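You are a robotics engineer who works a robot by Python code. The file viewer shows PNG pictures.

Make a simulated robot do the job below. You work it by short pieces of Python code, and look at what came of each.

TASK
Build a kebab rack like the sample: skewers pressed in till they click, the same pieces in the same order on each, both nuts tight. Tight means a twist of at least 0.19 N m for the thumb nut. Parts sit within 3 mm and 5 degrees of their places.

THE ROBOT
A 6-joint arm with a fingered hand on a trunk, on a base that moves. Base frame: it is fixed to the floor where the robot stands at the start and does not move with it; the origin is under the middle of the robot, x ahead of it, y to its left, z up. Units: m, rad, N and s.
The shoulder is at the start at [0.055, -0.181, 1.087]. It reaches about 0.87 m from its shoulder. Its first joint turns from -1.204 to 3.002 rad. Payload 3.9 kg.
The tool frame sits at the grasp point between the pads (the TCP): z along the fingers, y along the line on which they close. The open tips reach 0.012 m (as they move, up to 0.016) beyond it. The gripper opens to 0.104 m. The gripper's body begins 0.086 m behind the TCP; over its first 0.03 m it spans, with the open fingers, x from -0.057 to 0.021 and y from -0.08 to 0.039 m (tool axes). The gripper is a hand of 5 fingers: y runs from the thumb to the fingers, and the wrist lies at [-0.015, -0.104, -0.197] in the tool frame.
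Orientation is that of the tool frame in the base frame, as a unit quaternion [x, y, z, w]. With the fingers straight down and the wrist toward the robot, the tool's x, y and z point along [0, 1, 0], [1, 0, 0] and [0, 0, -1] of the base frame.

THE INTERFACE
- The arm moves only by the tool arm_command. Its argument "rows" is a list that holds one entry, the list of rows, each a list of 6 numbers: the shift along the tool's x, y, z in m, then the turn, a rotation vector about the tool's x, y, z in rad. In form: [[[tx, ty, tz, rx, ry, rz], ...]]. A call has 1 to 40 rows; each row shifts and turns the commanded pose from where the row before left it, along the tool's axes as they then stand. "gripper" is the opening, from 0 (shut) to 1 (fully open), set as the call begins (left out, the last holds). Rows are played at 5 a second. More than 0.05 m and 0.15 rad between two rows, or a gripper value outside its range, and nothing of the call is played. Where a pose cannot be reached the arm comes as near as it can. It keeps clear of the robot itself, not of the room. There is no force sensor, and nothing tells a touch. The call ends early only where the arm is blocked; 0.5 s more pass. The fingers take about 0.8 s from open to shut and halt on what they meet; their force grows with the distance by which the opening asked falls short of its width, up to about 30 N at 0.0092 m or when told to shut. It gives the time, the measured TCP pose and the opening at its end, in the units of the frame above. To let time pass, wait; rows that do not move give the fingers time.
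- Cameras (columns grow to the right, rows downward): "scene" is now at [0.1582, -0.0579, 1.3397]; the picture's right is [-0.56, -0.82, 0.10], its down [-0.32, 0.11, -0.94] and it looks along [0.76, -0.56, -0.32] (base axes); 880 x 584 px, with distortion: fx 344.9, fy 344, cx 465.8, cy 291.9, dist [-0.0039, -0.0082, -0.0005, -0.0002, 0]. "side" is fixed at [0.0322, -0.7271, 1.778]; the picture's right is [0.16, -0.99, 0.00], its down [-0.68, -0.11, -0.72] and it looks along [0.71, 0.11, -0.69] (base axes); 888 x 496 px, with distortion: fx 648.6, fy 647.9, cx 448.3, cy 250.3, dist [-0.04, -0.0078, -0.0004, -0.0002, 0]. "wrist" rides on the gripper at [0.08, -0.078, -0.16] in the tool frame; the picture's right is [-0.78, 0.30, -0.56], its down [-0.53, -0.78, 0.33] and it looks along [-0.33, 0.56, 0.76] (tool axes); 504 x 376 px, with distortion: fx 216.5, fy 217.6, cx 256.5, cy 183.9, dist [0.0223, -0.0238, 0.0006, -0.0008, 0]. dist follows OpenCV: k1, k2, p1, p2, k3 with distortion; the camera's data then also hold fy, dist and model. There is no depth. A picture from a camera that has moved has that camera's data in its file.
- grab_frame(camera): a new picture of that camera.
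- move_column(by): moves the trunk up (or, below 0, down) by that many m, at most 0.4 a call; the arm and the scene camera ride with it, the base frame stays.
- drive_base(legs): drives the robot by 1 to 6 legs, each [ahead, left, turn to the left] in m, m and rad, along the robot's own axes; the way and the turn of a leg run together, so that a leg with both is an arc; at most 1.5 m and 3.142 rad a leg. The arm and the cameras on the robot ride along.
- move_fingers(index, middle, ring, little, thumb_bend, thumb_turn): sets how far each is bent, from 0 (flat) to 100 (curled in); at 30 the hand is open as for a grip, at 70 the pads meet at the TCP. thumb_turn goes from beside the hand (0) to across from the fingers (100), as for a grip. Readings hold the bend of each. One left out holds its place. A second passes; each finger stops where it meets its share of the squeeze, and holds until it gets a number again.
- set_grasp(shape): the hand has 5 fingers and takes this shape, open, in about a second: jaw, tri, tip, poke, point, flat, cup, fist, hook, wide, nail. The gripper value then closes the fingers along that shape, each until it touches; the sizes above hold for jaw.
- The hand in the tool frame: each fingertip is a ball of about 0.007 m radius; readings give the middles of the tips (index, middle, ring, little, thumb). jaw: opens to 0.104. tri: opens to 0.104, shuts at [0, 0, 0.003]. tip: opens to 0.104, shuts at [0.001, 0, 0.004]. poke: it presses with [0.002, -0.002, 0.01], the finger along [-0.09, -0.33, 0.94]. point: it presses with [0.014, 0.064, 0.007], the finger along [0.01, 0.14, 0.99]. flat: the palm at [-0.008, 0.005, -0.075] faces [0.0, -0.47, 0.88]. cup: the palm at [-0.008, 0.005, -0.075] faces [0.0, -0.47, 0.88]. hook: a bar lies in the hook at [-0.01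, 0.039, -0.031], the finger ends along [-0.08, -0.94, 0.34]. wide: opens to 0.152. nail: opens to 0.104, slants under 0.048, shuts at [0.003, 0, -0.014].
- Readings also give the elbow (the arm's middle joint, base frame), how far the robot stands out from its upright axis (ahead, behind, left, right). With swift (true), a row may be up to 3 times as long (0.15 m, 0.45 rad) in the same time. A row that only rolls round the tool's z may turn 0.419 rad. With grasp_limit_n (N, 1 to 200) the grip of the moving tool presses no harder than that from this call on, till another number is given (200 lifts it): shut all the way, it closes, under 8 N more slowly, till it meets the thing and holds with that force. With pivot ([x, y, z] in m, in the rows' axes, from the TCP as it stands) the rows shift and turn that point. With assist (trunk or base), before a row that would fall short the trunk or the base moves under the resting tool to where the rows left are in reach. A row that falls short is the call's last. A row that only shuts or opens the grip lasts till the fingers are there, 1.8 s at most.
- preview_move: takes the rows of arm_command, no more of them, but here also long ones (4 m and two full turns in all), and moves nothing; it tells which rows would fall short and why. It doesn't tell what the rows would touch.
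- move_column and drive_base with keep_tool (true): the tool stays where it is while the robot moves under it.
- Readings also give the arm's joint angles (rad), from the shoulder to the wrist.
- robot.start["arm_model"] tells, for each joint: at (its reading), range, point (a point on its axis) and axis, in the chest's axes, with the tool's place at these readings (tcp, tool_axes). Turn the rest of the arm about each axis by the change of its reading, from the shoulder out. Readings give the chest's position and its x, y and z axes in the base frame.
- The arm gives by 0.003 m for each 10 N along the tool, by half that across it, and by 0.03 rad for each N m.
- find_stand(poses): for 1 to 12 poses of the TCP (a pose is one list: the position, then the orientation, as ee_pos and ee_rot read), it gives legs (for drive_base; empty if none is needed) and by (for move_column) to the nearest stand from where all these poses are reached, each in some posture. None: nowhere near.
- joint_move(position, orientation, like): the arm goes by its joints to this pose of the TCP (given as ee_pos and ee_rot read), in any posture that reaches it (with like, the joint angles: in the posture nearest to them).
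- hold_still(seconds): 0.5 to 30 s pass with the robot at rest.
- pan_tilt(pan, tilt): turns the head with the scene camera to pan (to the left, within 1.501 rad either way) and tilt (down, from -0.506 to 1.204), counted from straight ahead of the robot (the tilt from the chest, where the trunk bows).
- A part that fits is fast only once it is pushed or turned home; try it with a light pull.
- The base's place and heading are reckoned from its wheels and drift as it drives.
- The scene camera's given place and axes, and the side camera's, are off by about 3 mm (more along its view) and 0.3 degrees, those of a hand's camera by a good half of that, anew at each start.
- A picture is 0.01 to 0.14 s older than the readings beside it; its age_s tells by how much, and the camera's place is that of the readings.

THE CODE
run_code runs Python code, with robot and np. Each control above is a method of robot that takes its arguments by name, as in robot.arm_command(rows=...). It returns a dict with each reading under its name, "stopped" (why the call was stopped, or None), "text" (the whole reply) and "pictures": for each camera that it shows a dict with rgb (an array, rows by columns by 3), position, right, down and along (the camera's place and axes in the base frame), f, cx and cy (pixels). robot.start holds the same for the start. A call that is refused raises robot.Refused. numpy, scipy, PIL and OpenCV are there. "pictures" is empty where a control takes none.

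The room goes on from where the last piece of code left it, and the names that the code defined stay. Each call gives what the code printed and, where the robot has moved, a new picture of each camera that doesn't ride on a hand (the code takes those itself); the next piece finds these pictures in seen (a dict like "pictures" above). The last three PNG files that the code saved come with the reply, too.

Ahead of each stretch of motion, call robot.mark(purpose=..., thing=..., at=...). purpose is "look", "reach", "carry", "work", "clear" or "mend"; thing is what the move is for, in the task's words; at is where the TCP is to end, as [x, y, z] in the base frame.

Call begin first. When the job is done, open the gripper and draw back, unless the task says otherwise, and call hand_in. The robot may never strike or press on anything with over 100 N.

Request:
begin()

```text
The code runs in /workdir/runs/start0.
time_s: 0.0
ee_pos: [0.3713, -0.3245, 1.1169]
ee_rot: [0.707, 0.708, 0.0, -0.001]
gripper_width: 0.1036
shape: jaw
bend: [30.0, 30.0, 30.0, 30.0, 30.0, 97.0]
fingertips: [[0.0061, 0.0582, 0.0035], [-0.0113, 0.0592, 0.0038], [-0.0273, 0.0588, -0.0001], [-0.0432, 0.0577, -0.02], [0.0001, -0.0592, 0.0018]]
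joint angles: [0.675, 2.03, 0.0, 1.993, -1.206, 1.257, -2.745]
elbow: [0.0101, -0.4782, 1.2308]
trunk travel left (down, up): [-0.2, 0.257]
robot x, y, heading: [-0.0024, 0.0027, -0.002]
stands out: [0.447, 0.284, 0.284, 0.559]
chest position: [0.0179, -0.0042, 1.0918]
chest axes: [[0.9849, 0.0006, -0.1731], [0.0, 1.0, 0.0036], [0.1731, -0.0036, 0.9849]]
head pan, tilt: [-0.606, 0.187]
at 0 s; pictures: scene, side
```

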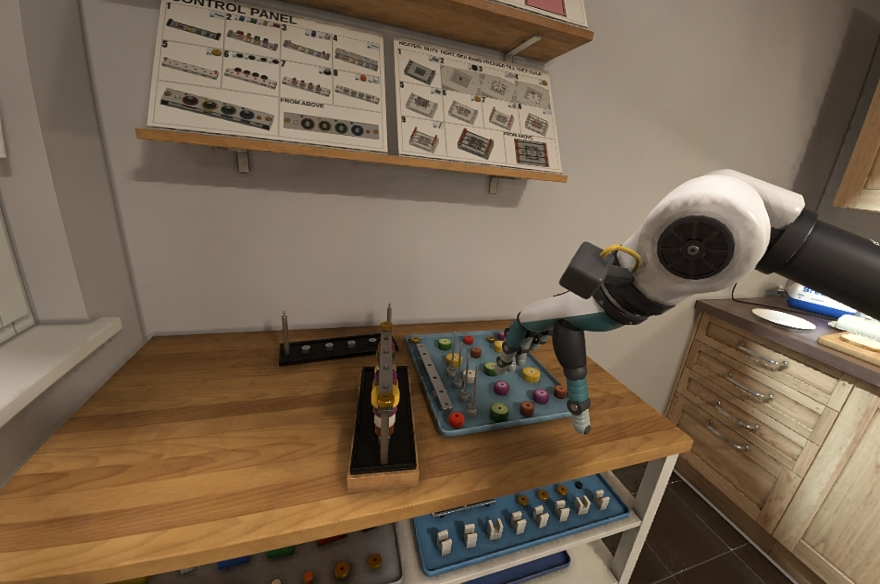

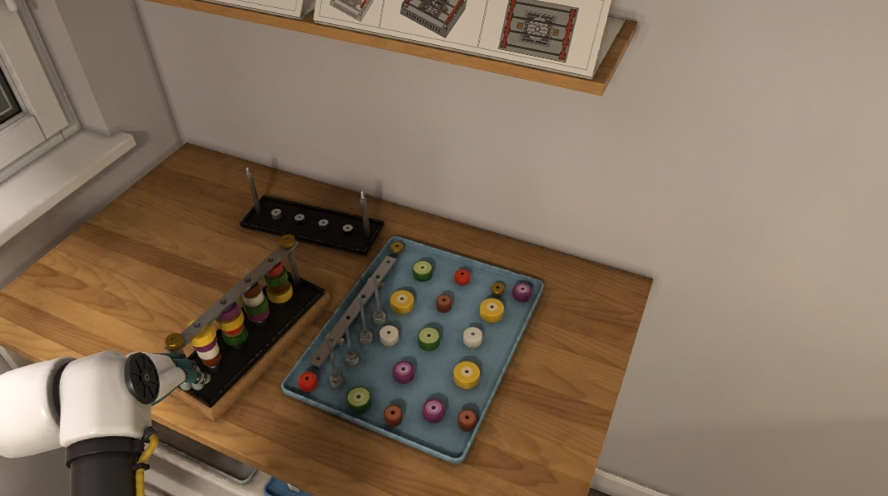

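```python
import cv2, json
from PIL import Image
print(robot.start.keys())
for k,v in robot.start.items():
    if k not in('pictures','text'): print(k,v)
for k,p in robot.start['pictures'].items():
    print(k,{a:b for a,b in p.items() if a!='rgb'})
def crop(img,x0,y0,x1,y1,s,name):
    c=img[y0:y1,x0:x1]
    c=cv2.resize(c,None,fx=s,fy=s,interpolation=cv2.INTER_CUBIC)
    Image.fromarray(c).save(name)
P=robot.start['pictures']
crop(P['side']['rgb'],150,150,400,430,4,'a.png')
crop(P['side']['rgb'],270,220,560,480,4,'b.png')
crop(P['scene']['rgb'],260,280,620,510,4,'c.png')
print([m for m in dir(robot) if not m.startswith('_')])
```

```text
dict_keys(['stopped', 'text', 'time_s', 'ee_pos', 'ee_rot', 'gripper_width', 'shape', 'bend', 'fingertips', 'joint angles', 'elbow', 'trunk travel left (down, up)', 'robot x, y, heading', 'stands out', 'chest position', 'chest axes', 'head pan, tilt', 'pictures', 'arm_model'])
stopped None
time_s 0.0
ee_pos [0.3713, -0.3245, 1.1169]
ee_rot [0.707, 0.708, 0.0, -0.001]
gripper_width 0.1036
shape jaw
bend [30.0, 30.0, 30.0, 30.0, 30.0, 97.0]
fingertips [[0.0061, 0.0582, 0.0035], [-0.0113, 0.0592, 0.0038], [-0.0273, 0.0588, -0.0001], [-0.0432, 0.0577, -0.02], [0.0001, -0.0592, 0.0018]]
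joint angles [0.675, 2.03, 0.0, 1.993, -1.206, 1.257, -2.745]
elbow [0.0101, -0.4782, 1.2308]
trunk travel left (down, up) [-0.2, 0.257]
robot x, y, heading [-0.0024, 0.0027, -0.002]
stands out [0.447, 0.284, 0.284, 0.559]
chest position [0.0179, -0.0042, 1.0918]
chest axes [[0.9849, 0.0006, -0.1731], [0.0, 1.0, 0.0036], [0.1731, -0.0036, 0.9849]]
head pan, tilt [-0.606, 0.187]
arm_model {'at': [0.67597, 2.02912, 0.0, 1.99247, -1.20567, 1.25716, -2.74593], 'range': [[-1.15192, 2.96706], [-0.40143, 2.56563], [0.0, 0.0], [0.03491, 2.51327], [-2.86234, 2.86234], [-2.00713, 2.00713], [-3.00197, 3.00197]], 'point': [[0.0389, -0.1076, 0.0013], [0.0389, -0.1773, 0.0016], [0.0113, -0.2662, 0.0362], [-0.0297, -0.4736, 0.1355], [0.0522, -0.4623, 0.1943], [0.2061, -0.3295, 0.2649], [0.2463, -0.3298, 0.2274]], 'axis': [[-0.0006, -1.0, 0.0036], [-0.7796, -0.0018, -0.6263], [0.0, 0.0, 0.0], [-0.5613, 0.4454, 0.6975], [0.825, 0.368, 0.4289], [-0.2618, 0.9214, -0.2871], [0.731, -0.0049, -0.6824]], 'slides': [False, False, False, False, False, False, False], 'tcp': [0.3431, -0.3157, 0.0887], 'tool_axes': [[0.0012, 1.0, -0.0058], [0.9849, -0.0002, 0.1731], [0.1731, -0.006, -0.9849]]}
scene {'position': array([ 0.1582, -0.0579,  1.3397]), 'right': array([-0.5605, -0.8226,  0.0955]), 'down': array([-0.32  ,  0.1087, -0.9412]), 'along': array([ 0.7638, -0.5581, -0.3241]), 'f': 344.9, 'cx': 465.8, 'cy': 291.9, 'fy': 344.0, 'dist': array([-0.0039, -0.0082, -0.0005, -0.0002,  0.    ]), 'model': 'radial', 'age_s': 0.029}
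wrist {'position': array([ 0.2928, -0.2438,  1.2786]), 'right': array([ 0.2963, -0.7765,  0.5561]), 'down': array([-0.7765, -0.5348, -0.3331]), 'along': array([ 0.556 , -0.3332, -0.7614]), 'f': 216.5, 'cx': 256.5, 'cy': 183.9, 'fy': 217.6, 'dist': array([ 0.0223, -0.0238,  0.0006, -0.0008,  0.    ]), 'model': 'radial', 'age_s': 0.04}
side {'position': array([ 0.0322, -0.7271,  1.778 ]), 'right': array([ 0.1564, -0.9877,  0.    ]), 'down': array([-0.6848, -0.1085, -0.7206]), 'along': array([ 0.7117,  0.1127, -0.6934]), 'f': 648.6, 'cx': 448.3, 'cy': 250.3, 'fy': 647.9, 'dist': array([-0.04  , -0.0078, -0.0004, -0.0002,  0.    ]), 'model': 'radial', 'age_s': 0.096}
['Refused', 'start']
at 0 s; pictures: a.png, b.png, c.png
```

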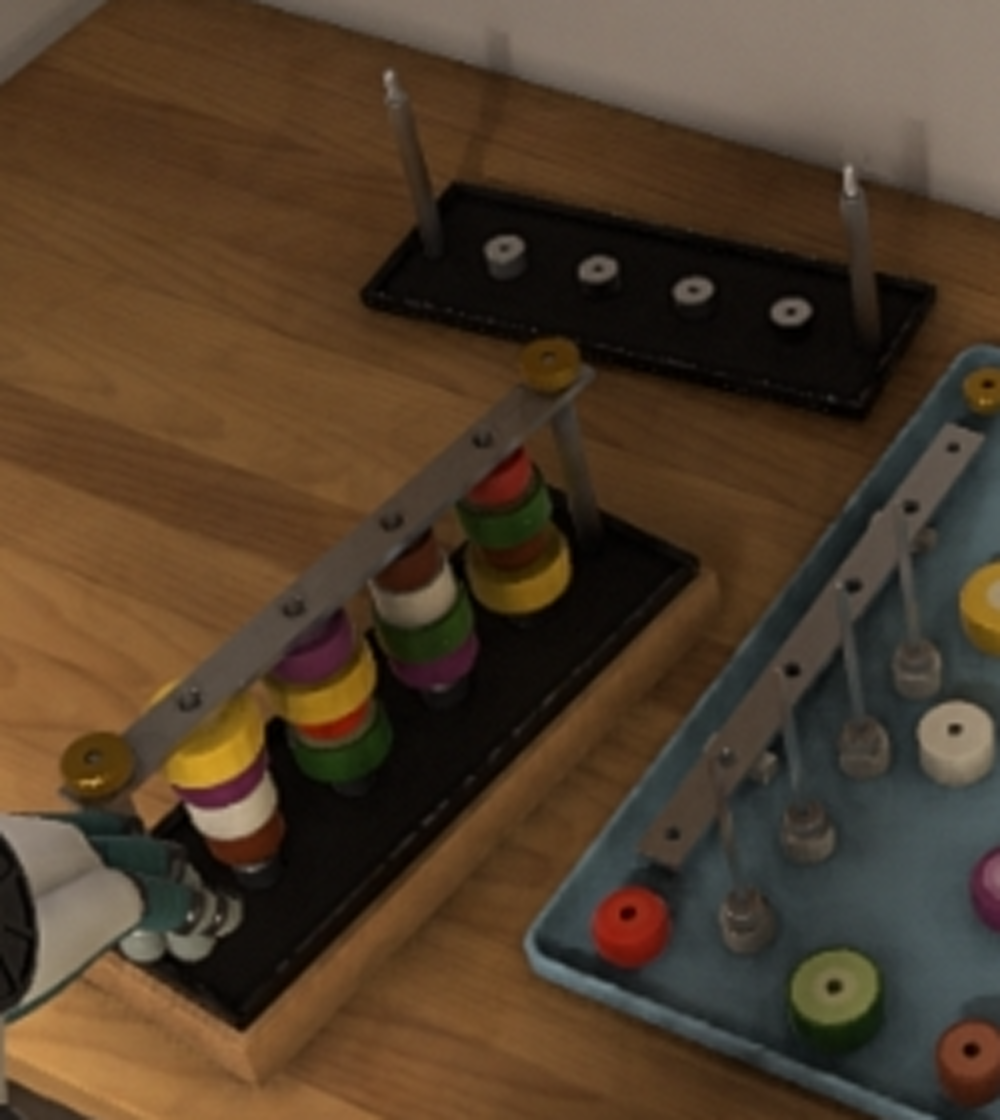

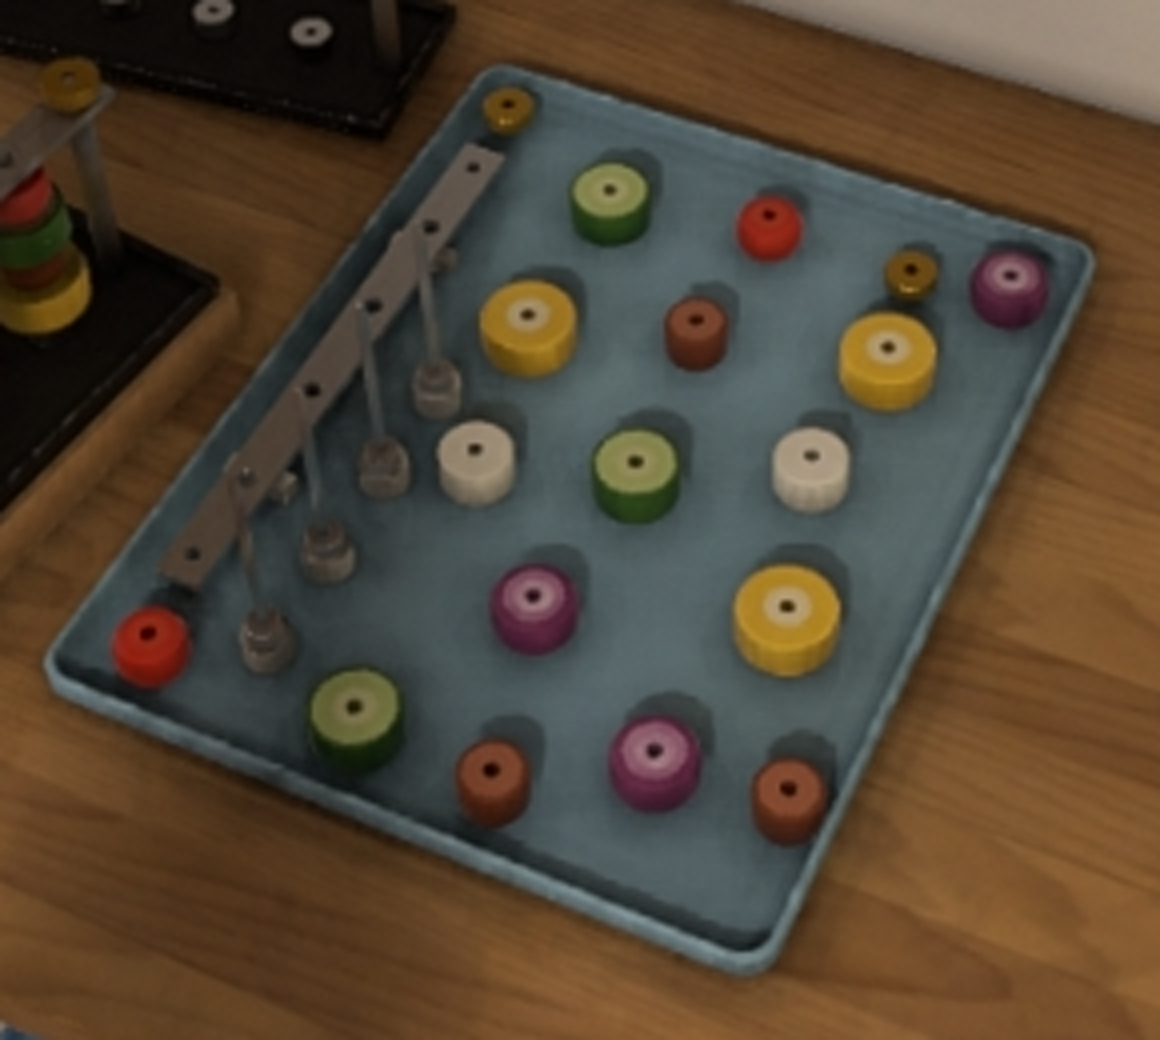

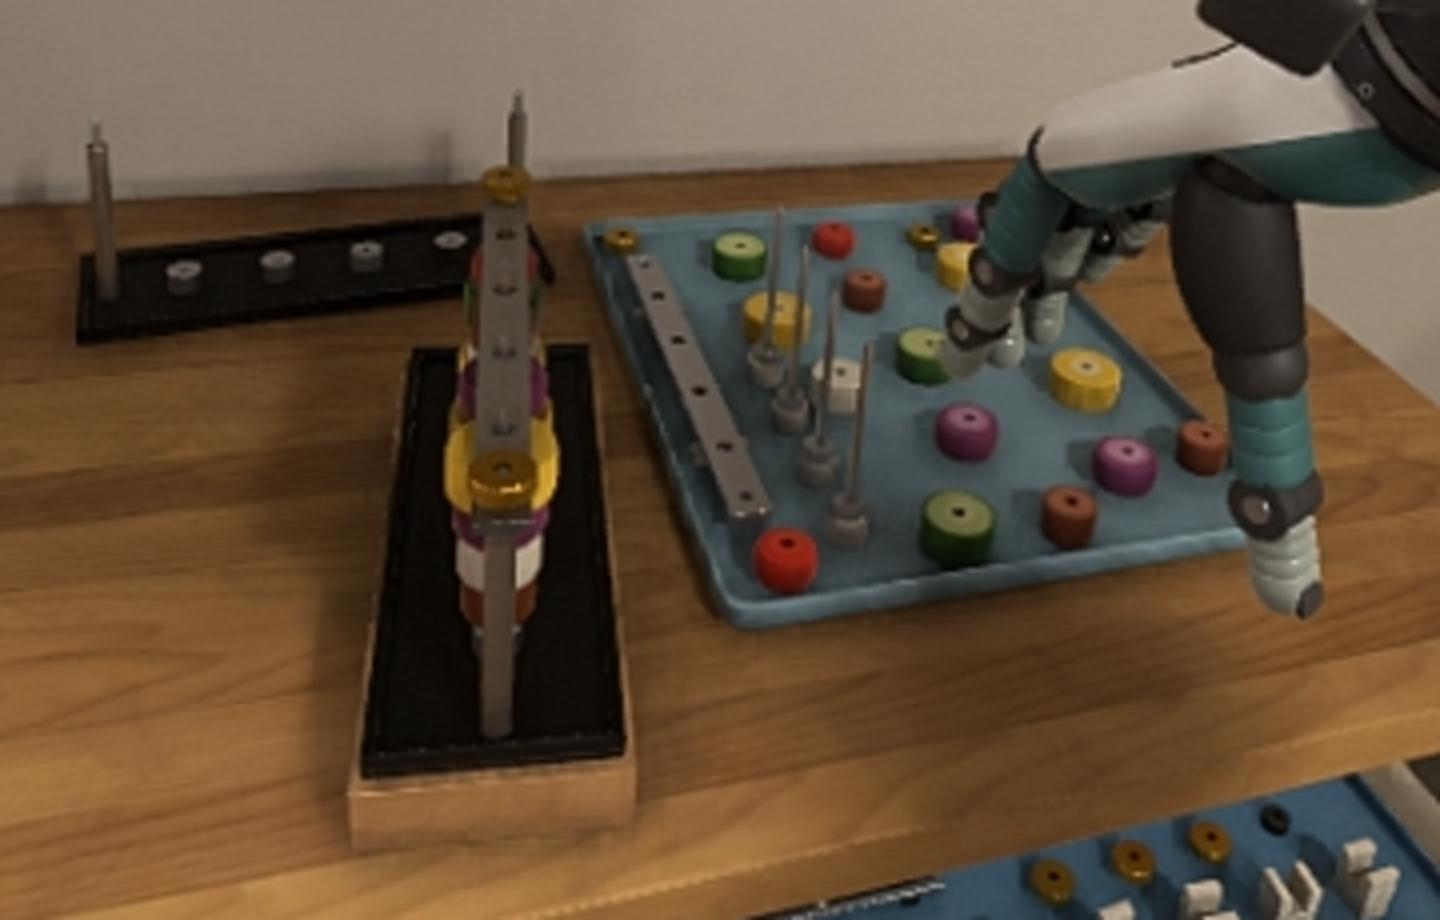

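```python
crop(P['wrist']['rgb'],0,0,504,376,2.5,'a.png')
crop(P['scene']['rgb'],130,0,610,200,3,'b.png')
crop(P['side']['rgb'],160,225,310,385,7,'c.png')
print(robot.start['text'])
```

```text
time_s: 0.0
ee_pos: [0.3713, -0.3245, 1.1169]
ee_rot: [0.707, 0.708, 0.0, -0.001]
gripper_width: 0.1036
shape: jaw
bend: [30.0, 30.0, 30.0, 30.0, 30.0, 97.0]
fingertips: [[0.0061, 0.0582, 0.0035], [-0.0113, 0.0592, 0.0038], [-0.0273, 0.0588, -0.0001], [-0.0432, 0.0577, -0.02], [0.0001, -0.0592, 0.0018]]
joint angles: [0.675, 2.03, 0.0, 1.993, -1.206, 1.257, -2.745]
elbow: [0.0101, -0.4782, 1.2308]
trunk travel left (down, up): [-0.2, 0.257]
robot x, y, heading: [-0.0024, 0.0027, -0.002]
stands out: [0.447, 0.284, 0.284, 0.559]
chest position: [0.0179, -0.0042, 1.0918]
chest axes: [[0.9849, 0.0006, -0.1731], [0.0, 1.0, 0.0036], [0.1731, -0.0036, 0.9849]]
head pan, tilt: [-0.606, 0.187]
at 0 s; pictures: a.png, b.png, c.png
```

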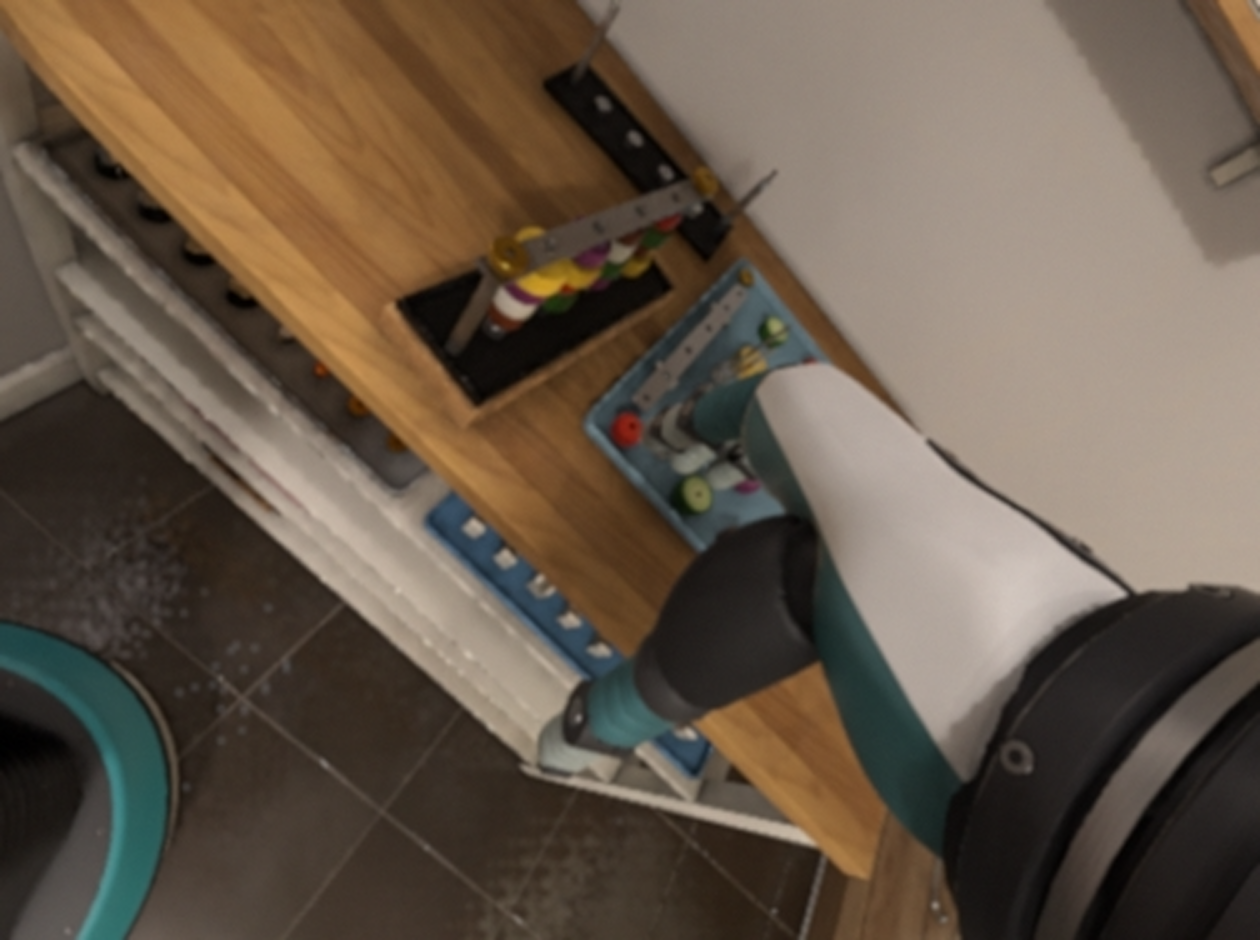

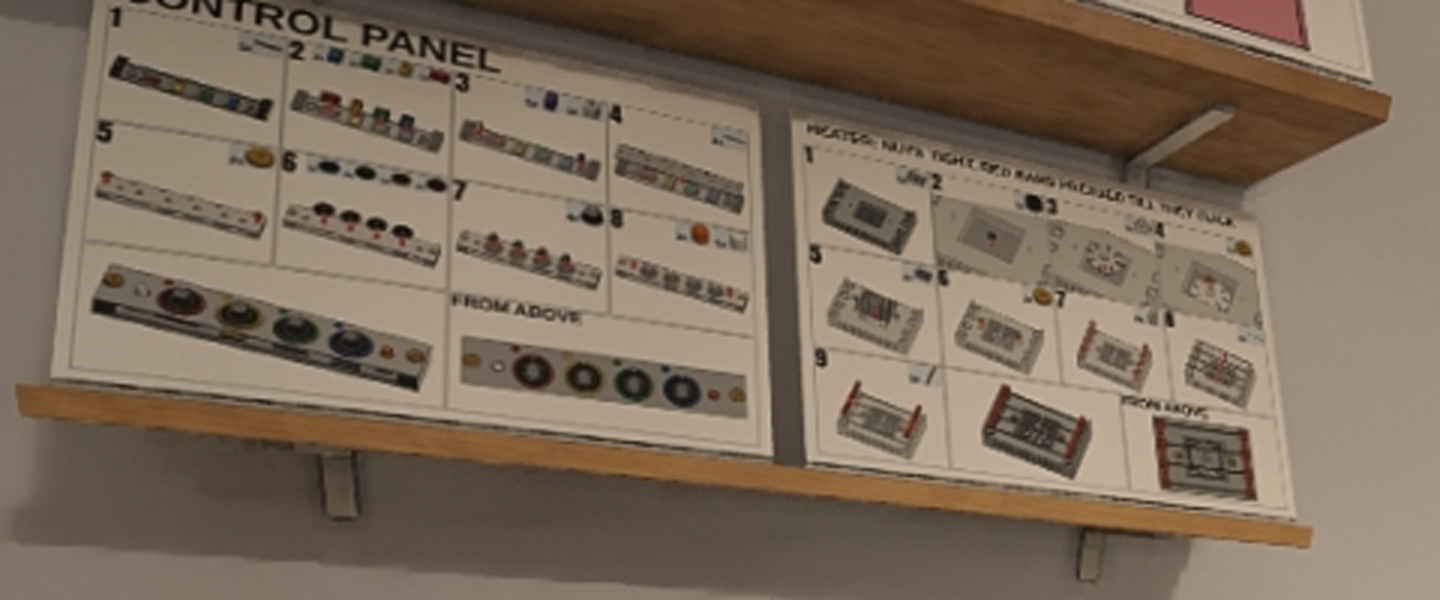

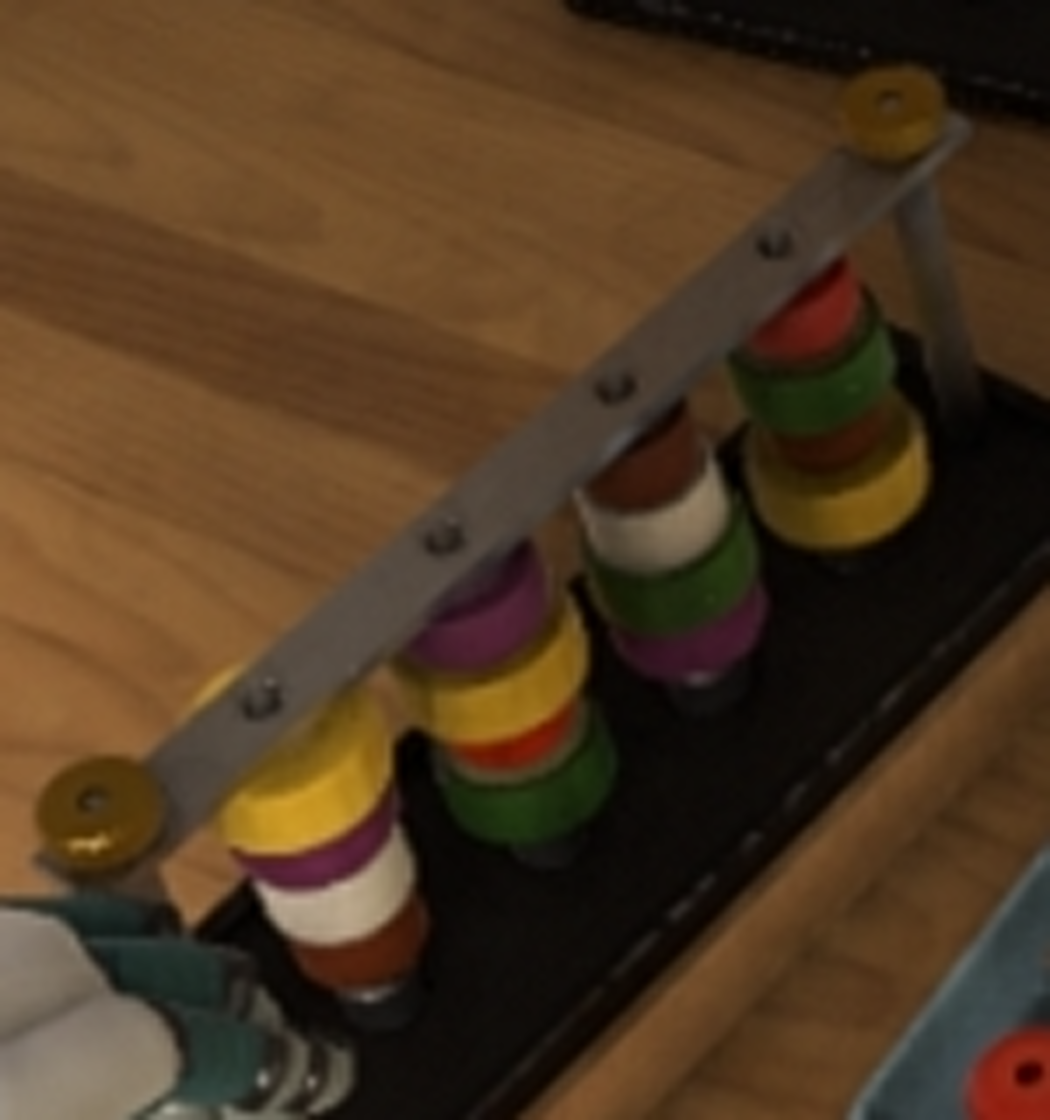

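```python
from scipy.spatial.transform import Rotation as Rot
from scipy.optimize import least_squares
np.set_printoptions(precision=4,suppress=True,linewidth=150)
def camR(p):
    R=np.array([p['right'],p['down'],p['along']],float)
    u,s,vt=np.linalg.svd(R); return u@vt
def Kof(p): return np.array([[p['f'],0,p['cx']],[0,p.get('fy',p['f']),p['cy']],[0,0,1.]])
def proj(p,X):
    X=np.atleast_2d(np.array(X,float))
    Xc=(X-np.array(p['position']))@camR(p).T
    x=Xc[:,0]/Xc[:,2]; y=Xc[:,1]/Xc[:,2]
    k1,k2,p1,p2,k3=p['dist']; r2=x*x+y*y
    rad=1+k1*r2+k2*r2**2+k3*r2**3
    xd=x*rad+2*p1*x*y+p2*(r2+2*x*x); yd=y*rad+p1*(r2+2*y*y)+2*p2*x*y
    return np.stack([p['f']*xd+p['cx'],p['fy']*yd+p['cy']],1)
def ray(p,uv):
    n=cv2.undistortPointsIter(np.array([[uv]],float),Kof(p),np.array(p['dist'],float),None,None,(3,50,1e-10))[0,0]
    d=camR(p).T@np.array([n[0],n[1],1.]); return np.array(p['position'],float),d/np.linalg.norm(d)
def onz(p,uv,z):
    o,d=ray(p,uv); return o+d*(z-o[2])/d[2]
def tri(obs):
    A=np.zeros((3,3));b=np.zeros(3)
    for p,uv in obs:
        o,d=ray(p,uv);M=np.eye(3)-np.outer(d,d);A+=M;b+=M@o
    X=np.linalg.solve(A,b)
    return X,[ (proj(p,X)[0]-np.array(uv)).round(2) for p,uv in obs]
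def c2p(x,y,x0,y0,s): return ((x+.5)/s-.5+x0,(y+.5)/s-.5+y0)
A_=lambda x,y:c2p(x,y,150,150,4)
B_=lambda x,y:c2p(x,y,270,220,4)
C_=lambda x,y:c2p(x,y,260,280,4)
pairs={'postL top':(A_(390,73),C_(97,122)),'postR top':(A_(849,168),C_(518,92)),
'sock1':(A_(505,248),C_(184,269)),'sock2':(A_(598,269),C_(277,259)),'sock3':(A_(693,290),C_(366,249)),'sock4':(A_(790,312),C_(451,240)),
'baseFL':(A_(362,295),C_(78,335)),
'nutA':(B_(508,104),C_(621,234)),'nutB':(B_(911,269),C_(924,231)),
'red1':(B_(148,633),C_(787,543)),'green1':(B_(354,706),C_(958,512)),'brown1':(B_(491,770),C_(1070,500)),'purple1':(B_(654,751),C_(1127,449)),'brown2':(B_(788,789),C_(1206,434)),
'purple2':(B_(533,596),C_(968,416)),'yellow1':(B_(787,606),C_(1086,365)),'white1':(B_(475,450),C_(840,372)),'green3':(B_(610,190),C_(740,245)),'red2':(B_(769,215),C_(834,228)),'brown3':(B_(696,320),C_(865,277)),
'bar1':(B_(193,554),C_(746,497)),'bar3':(B_(312,390),C_(699,391)),'bar4':(B_(373,305),C_(678,340)),'bar5':(B_(431,227),C_(658,295)),'bar6':(B_(473,167),C_(644,262)),
'sk1 top':(B_(236,480),C_(868,342)),'sk3 top':(B_(361,303),C_(806,246)),
'snutN':(A_(94,759),C_(503,468)),'snutF':(A_(549,358),C_(506,177)),'sh1':(A_(190,698),C_(503,428)),'sh2':(A_(293,606),C_(504,353)),'sh3':(A_(391,520),C_(505,288)),'sh4':(A_(482,439),C_(506,233)),
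'tableBL':((187,143),(153,336))}
T0={}
for k,(a,c) in pairs.items():
    X,r=tri([(P['side'],a),(P['scene'],c)]);T0[k]=X;print(k,X,r)
```

```text
postL top [ 1.0194 -0.1556  0.9881] [array([-0.22, -0.44]), array([0.26, 0.33])]
postR top [ 0.9807 -0.4066  0.9879] [array([-0.16, -0.46]), array([0.19, 0.29])]
sock1 [ 1.0153 -0.198   0.8808] [array([-0.27, -0.68]), array([0.36, 0.5 ])]
sock2 [ 1.0066 -0.2528  0.8806] [array([-0.23, -0.61]), array([0.3 , 0.43])]
sock3 [ 0.9975 -0.308   0.8809] [array([-0.17, -0.5 ]), array([0.23, 0.34])]
sock4 [ 0.988  -0.3632  0.8811] [array([-0.11, -0.35]), array([0.15, 0.22])]
baseFL [ 0.9759 -0.1312  0.8716] [array([-0.15, -0.36]), array([0.21, 0.28])]
nutA [ 0.9528 -0.4757  0.8793] [array([-0.1 , -0.37]), array([0.15, 0.22])]
nutB [ 0.871  -0.6883  0.8781] [array([0.06, 0.31]), array([-0.11, -0.16])]
red1 [ 0.6123 -0.3978  0.8844] [array([-0.02, -0.29]), array([0.14, 0.21])]
green1 [ 0.5915 -0.4911  0.8842] [array([-0.01, -0.25]), array([0.11, 0.16])]
brown1 [ 0.571  -0.5522  0.8844] [array([-0.01, -0.21]), array([0.1 , 0.13])]
purple1 [ 0.5892 -0.6145  0.8853] [array([-0.01, -0.18]), array([0.08, 0.11])]
brown2 [ 0.5793 -0.6696  0.8853] [array([0.02, 0.43]), array([-0.19, -0.24])]
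purple2 [ 0.6555 -0.5515  0.8854] [array([-0.05, -0.44]), array([0.19, 0.26])]
yellow1 [ 0.6662 -0.6572  0.8855] [array([0.  , 0.01]), array([-0.01, -0.01])]
white1 [ 0.7277 -0.5103  0.8852] [array([-0.04, -0.24]), array([0.1 , 0.15])]
green3 [ 0.8942 -0.5393  0.8857] [array([-0.03, -0.13]), array([0.05, 0.08])]
red2 [ 0.8897 -0.6176  0.8855] [array([-0.02, -0.11]), array([0.04, 0.06])]
brown3 [ 0.8176 -0.5939  0.886 ] [array([-0.04, -0.22]), array([0.09, 0.12])]
bar1 [ 0.6581 -0.4022  0.879 ] [array([-0.04, -0.35]), array([0.16, 0.24])]
bar3 [ 0.7547 -0.4283  0.8792] [array([-0.05, -0.3 ]), array([0.13, 0.2 ])]
bar4 [ 0.8081 -0.4431  0.8805] [array([-0.05, -0.23]), array([0.1 , 0.15])]
bar5 [ 0.862  -0.4578  0.8806] [array([-0.11, -0.48]), array([0.2, 0.3])]
bar6 [ 0.9038 -0.4689  0.882 ] [array([-0.13, -0.52]), array([0.21, 0.32])]
sk1 top [ 0.625  -0.4446  0.9798] [array([-0.06, -0.43]), array([0.2 , 0.28])]
sk3 top [ 0.7205 -0.4701  0.9825] [array([-0.07, -0.34]), array([0.14, 0.21])]
snutN [ 0.5611 -0.2272  1.0176] [array([-0.22, -1.11]), array([0.63, 0.97])]
snutF [ 0.7976 -0.3234  1.0177] [array([-0.16, -0.46]), array([0.22, 0.32])]
sh1 [ 0.6025 -0.2435  1.0052] [array([-0.08, -0.35]), array([0.19, 0.29])]
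sh2 [ 0.6535 -0.2644  1.0057] [array([-0.07, -0.28]), array([0.15, 0.22])]
sh3 [ 0.7046 -0.2856  1.0065] [array([-0.14, -0.48]), array([0.24, 0.36])]
sh4 [ 0.7551 -0.3065  1.0074] [array([-0.16, -0.52]), array([0.25, 0.37])]
tableBL [1.2535 0.1257 0.8633] [array([-0.76, -1.18]), array([0.99, 0.98])]
at 0 s; pictures: none, as the robot has not moved
```

```python
zt=0.863
for n,uv in {'front R corner':(691,441),'front mid':(400,506),'front L':(0,574),'back L':(153,336),'left edge':(0,492),'back mid':(480,321)}.items(): print(n,onz(P['scene'],uv,zt))
for n,uv in {'back R':(652,279),'back L':(187,143),'right':(588,494),'front':(265,470),'front2':(160,428),'left':(0,290)}.items(): print('side',n,onz(P['side'],uv,zt))
print('shelf R corner',tri([(P['side'],(604,87)),(P['scene'],(567,176))]))
print('shelf R back',onz(P['side'],(636,22),1.41))
print('shelf L corner', onz(P['scene'],(136,129),1.41))
for k in ['postL top','postR top','sock1','sock2','sock3','sock4']:
    print(k,np.linalg.norm(T0[k][:2]-T0['postL top'][:2]))
for k in ['snutN','sh1','sh2','sh3','sh4','snutF']:
    print(k,np.linalg.norm(T0[k][:2]-T0['snutN'][:2]))
crop(P['side']['rgb'],235,160,390,260,8,'a.png')
crop(P['scene']['rgb'],270,295,410,375,9,'b.png')
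g=np.clip((P['side']['rgb']/255.)**0.5*255,0,255).astype(np.uint8)
crop(g,160,160,400,430,5,'c.png')
```

```text
front R corner [ 0.3396 -0.8035  0.863 ]
front mid [ 0.502  -0.2283  0.863 ]
front L [0.6325 0.2161 0.863 ]
back L [1.2614 0.1285 0.863 ]
left edge [0.7837 0.2566 0.863 ]
back mid [ 1.0091 -0.7527  0.863 ]
side back R [ 0.9536 -0.984   0.863 ]
side back L [1.2494 0.1218 0.863 ]
side right [ 0.4921 -0.8625  0.863 ]
side front [ 0.4537 -0.3795  0.863 ]
side front2 [ 0.4943 -0.1876  0.863 ]
side left [0.7236 0.2685 0.863 ]
shelf R corner (array([ 0.7915, -0.8076,  1.3583]), [array([-0.14, -0.43]), array([0.11, 0.19])])
shelf R back [ 0.8744 -0.8425  1.41  ]
shelf L corner [3.0892 0.3193 1.41  ]
postL top 0.0
postR top 0.25391473741427834
sock1 0.04252348917133084
sock2 0.0980120012479394
sock3 0.1538882715401182
sock4 0.20990842525569509
snutN 0.0
sh1 0.04447720575736384
sh2 0.09959869884900877
sh3 0.15493829851598512
sh4 0.20963519262329422
snutF 0.2552683410206399
at 0 s; pictures: a.png, b.png, c.png
```

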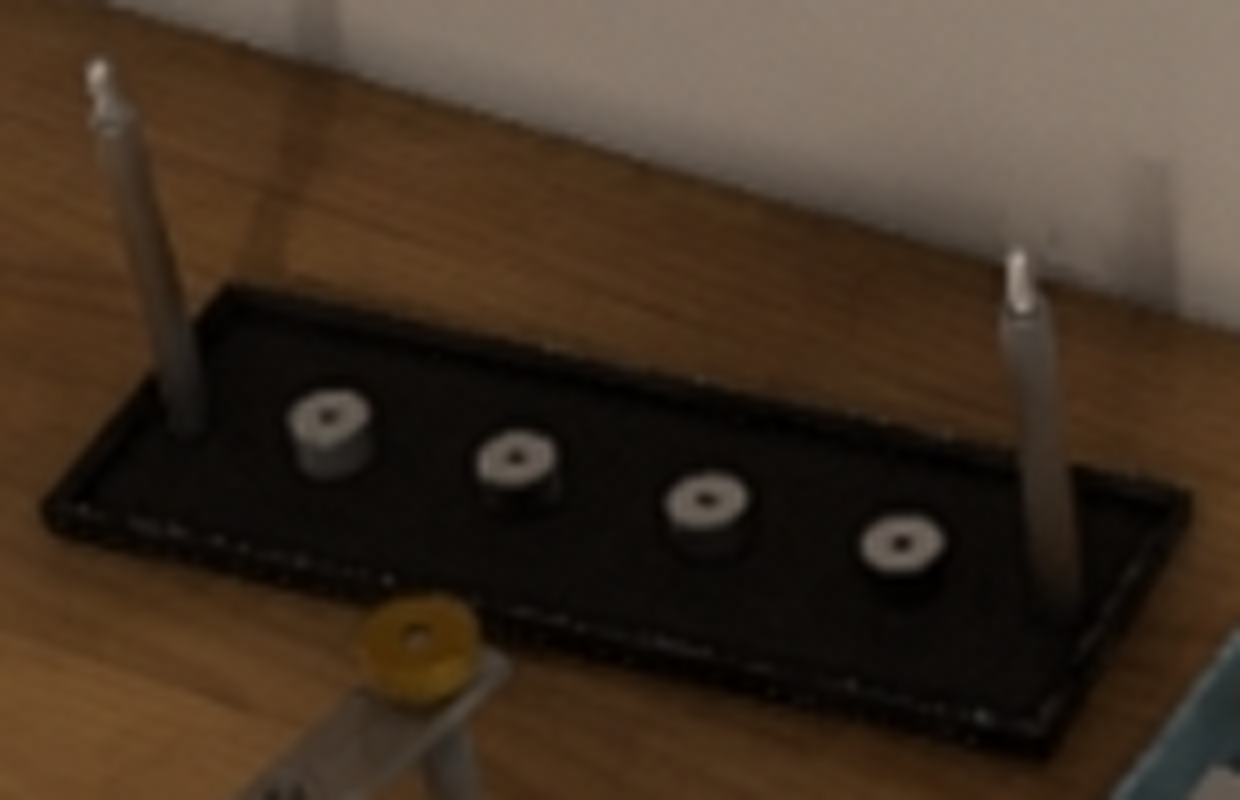

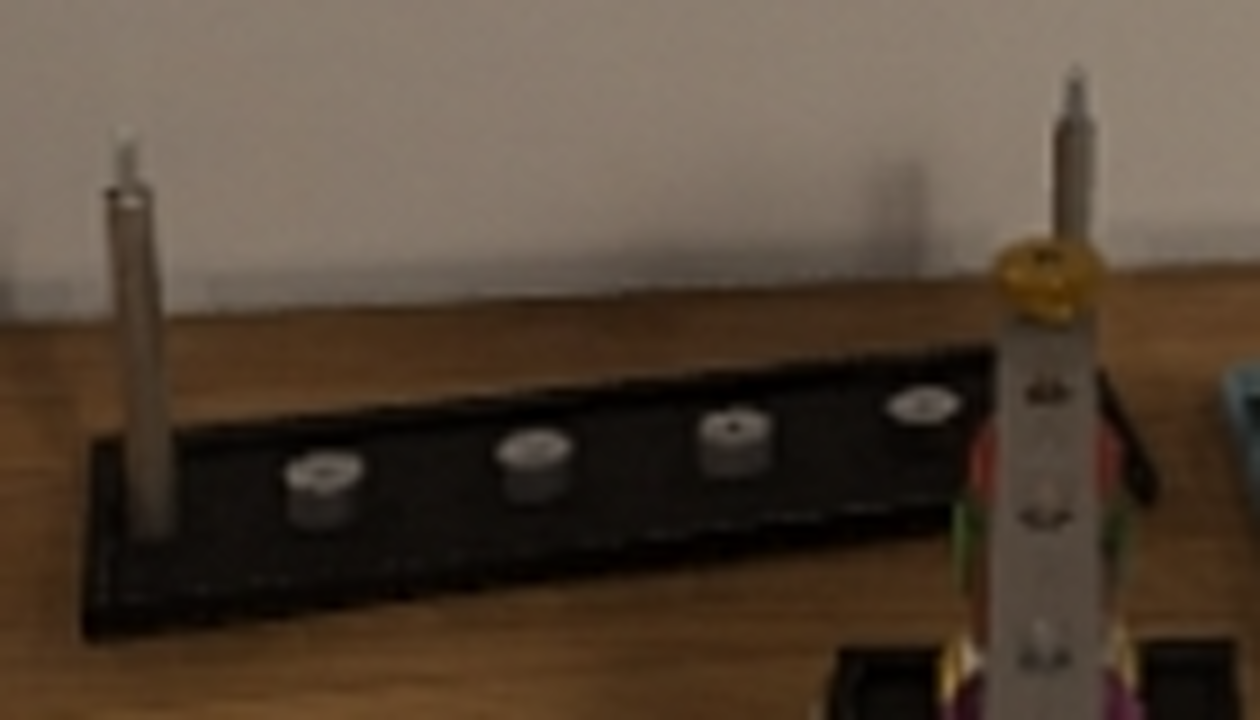

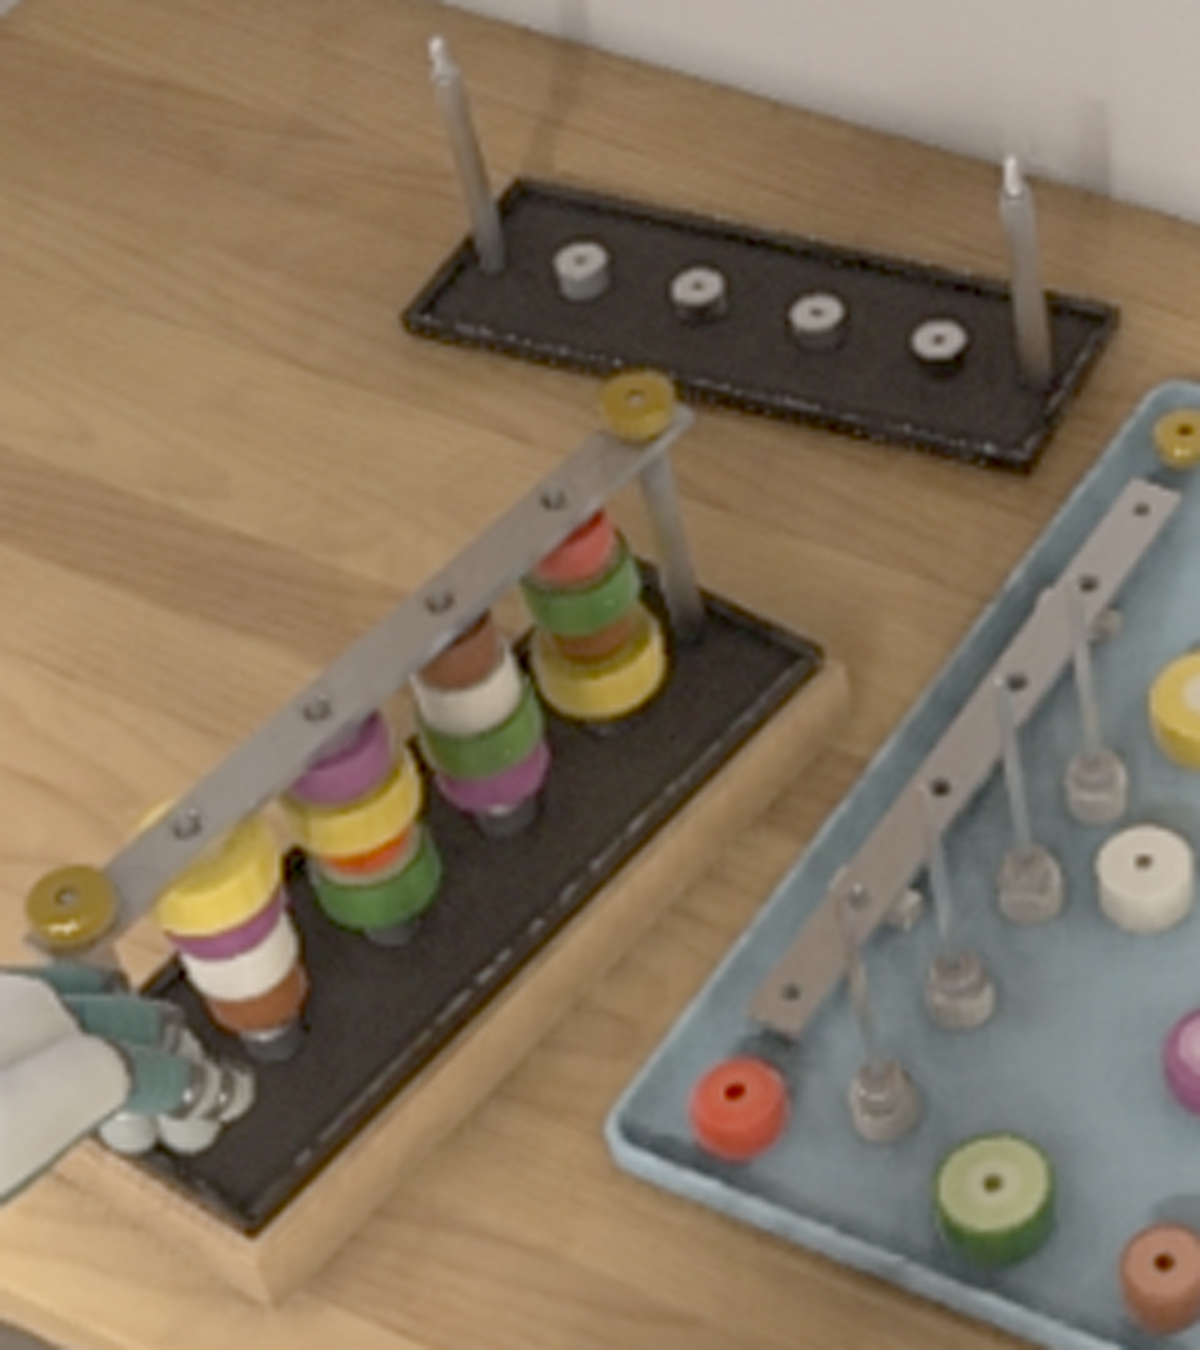

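```python
AM=robot.start['arm_model']
q0=np.array(AM['at']);PT=np.array(AM['point']);AX=np.array(AM['axis']);RG=np.array(AM['range'])
def orth(M):
    u,s,vt=np.linalg.svd(M);return u@vt
Rt0=orth(np.array(AM['tool_axes']).T);pt0=np.array(AM['tcp'])
def fk(q,allp=False):
    R=np.eye(3);t=np.zeros(3);pts=[]
    for i in range(7):
        pts.append(R@PT[i]+t)
        if np.linalg.norm(AX[i])<.5: continue
        Ri=Rot.from_rotvec(AX[i]/np.linalg.norm(AX[i])*(q[i]-q0[i])).as_matrix()
        t=t+R@(PT[i]-Ri@PT[i]);R=R@Ri
    if allp: return R@pt0+t,R@Rt0,np.array(pts)
    return R@pt0+t,R@Rt0
def Rdown(yaw,tx=0,ty=0):
    R=Rot.from_euler('z',yaw,degrees=True).as_matrix()@np.array([[0,1,0],[1,0,0],[0,0,-1.]])
    return R@Rot.from_euler('xy',[tx,ty],degrees=True).as_matrix()
def pose(p,R): return [float(a) for a in list(p)+list(Rot.from_matrix(R).as_quat())]
for yaw in (-9,10,30):
  for z in (0.89,1.02):
    ps=[pose([1.019,-0.156,z],Rdown(yaw)),pose([0.981,-0.407,z],Rdown(yaw))]
    r=robot.find_stand(poses=ps);print(yaw,z,{k:v for k,v in r.items() if k not in('pictures',)})
```

```text
-9 0.89 {'stopped': None, 'text': 'legs: [[0.225, -0.15, 0.0], [0.0, 0.0, 0.524]]\nby: -0.1', 'legs': [[0.225, -0.15, 0.0], [0.0, 0.0, 0.524]], 'by': -0.1}
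-9 1.02 {'stopped': None, 'text': 'legs: [[0.225, -0.15, 0.0], [0.0, 0.0, 0.524]]\nby: 0.0', 'legs': [[0.225, -0.15, 0.0], [0.0, 0.0, 0.524]], 'by': 0.0}
10 0.89 {'stopped': None, 'text': 'legs: [[0.225, -0.15, 0.0], [0.0, 0.0, 0.524]]\nby: -0.1', 'legs': [[0.225, -0.15, 0.0], [0.0, 0.0, 0.524]], 'by': -0.1}
10 1.02 {'stopped': None, 'text': 'legs: [[0.225, -0.15, 0.0], [0.0, 0.0, 0.524]]\nby: 0.0', 'legs': [[0.225, -0.15, 0.0], [0.0, 0.0, 0.524]], 'by': 0.0}
30 0.89 {'stopped': None, 'text': 'legs: [[0.225, -0.15, 0.0], [0.0, 0.0, 0.524]]\nby: -0.1', 'legs': [[0.225, -0.15, 0.0], [0.0, 0.0, 0.524]], 'by': -0.1}
30 1.02 {'stopped': None, 'text': 'legs: [[0.225, -0.15, 0.0], [0.0, 0.0, 0.524]]\nby: 0.0', 'legs': [[0.225, -0.15, 0.0], [0.0, 0.0, 0.524]], 'by': 0.0}
at 0 s; pictures: scene, side
```

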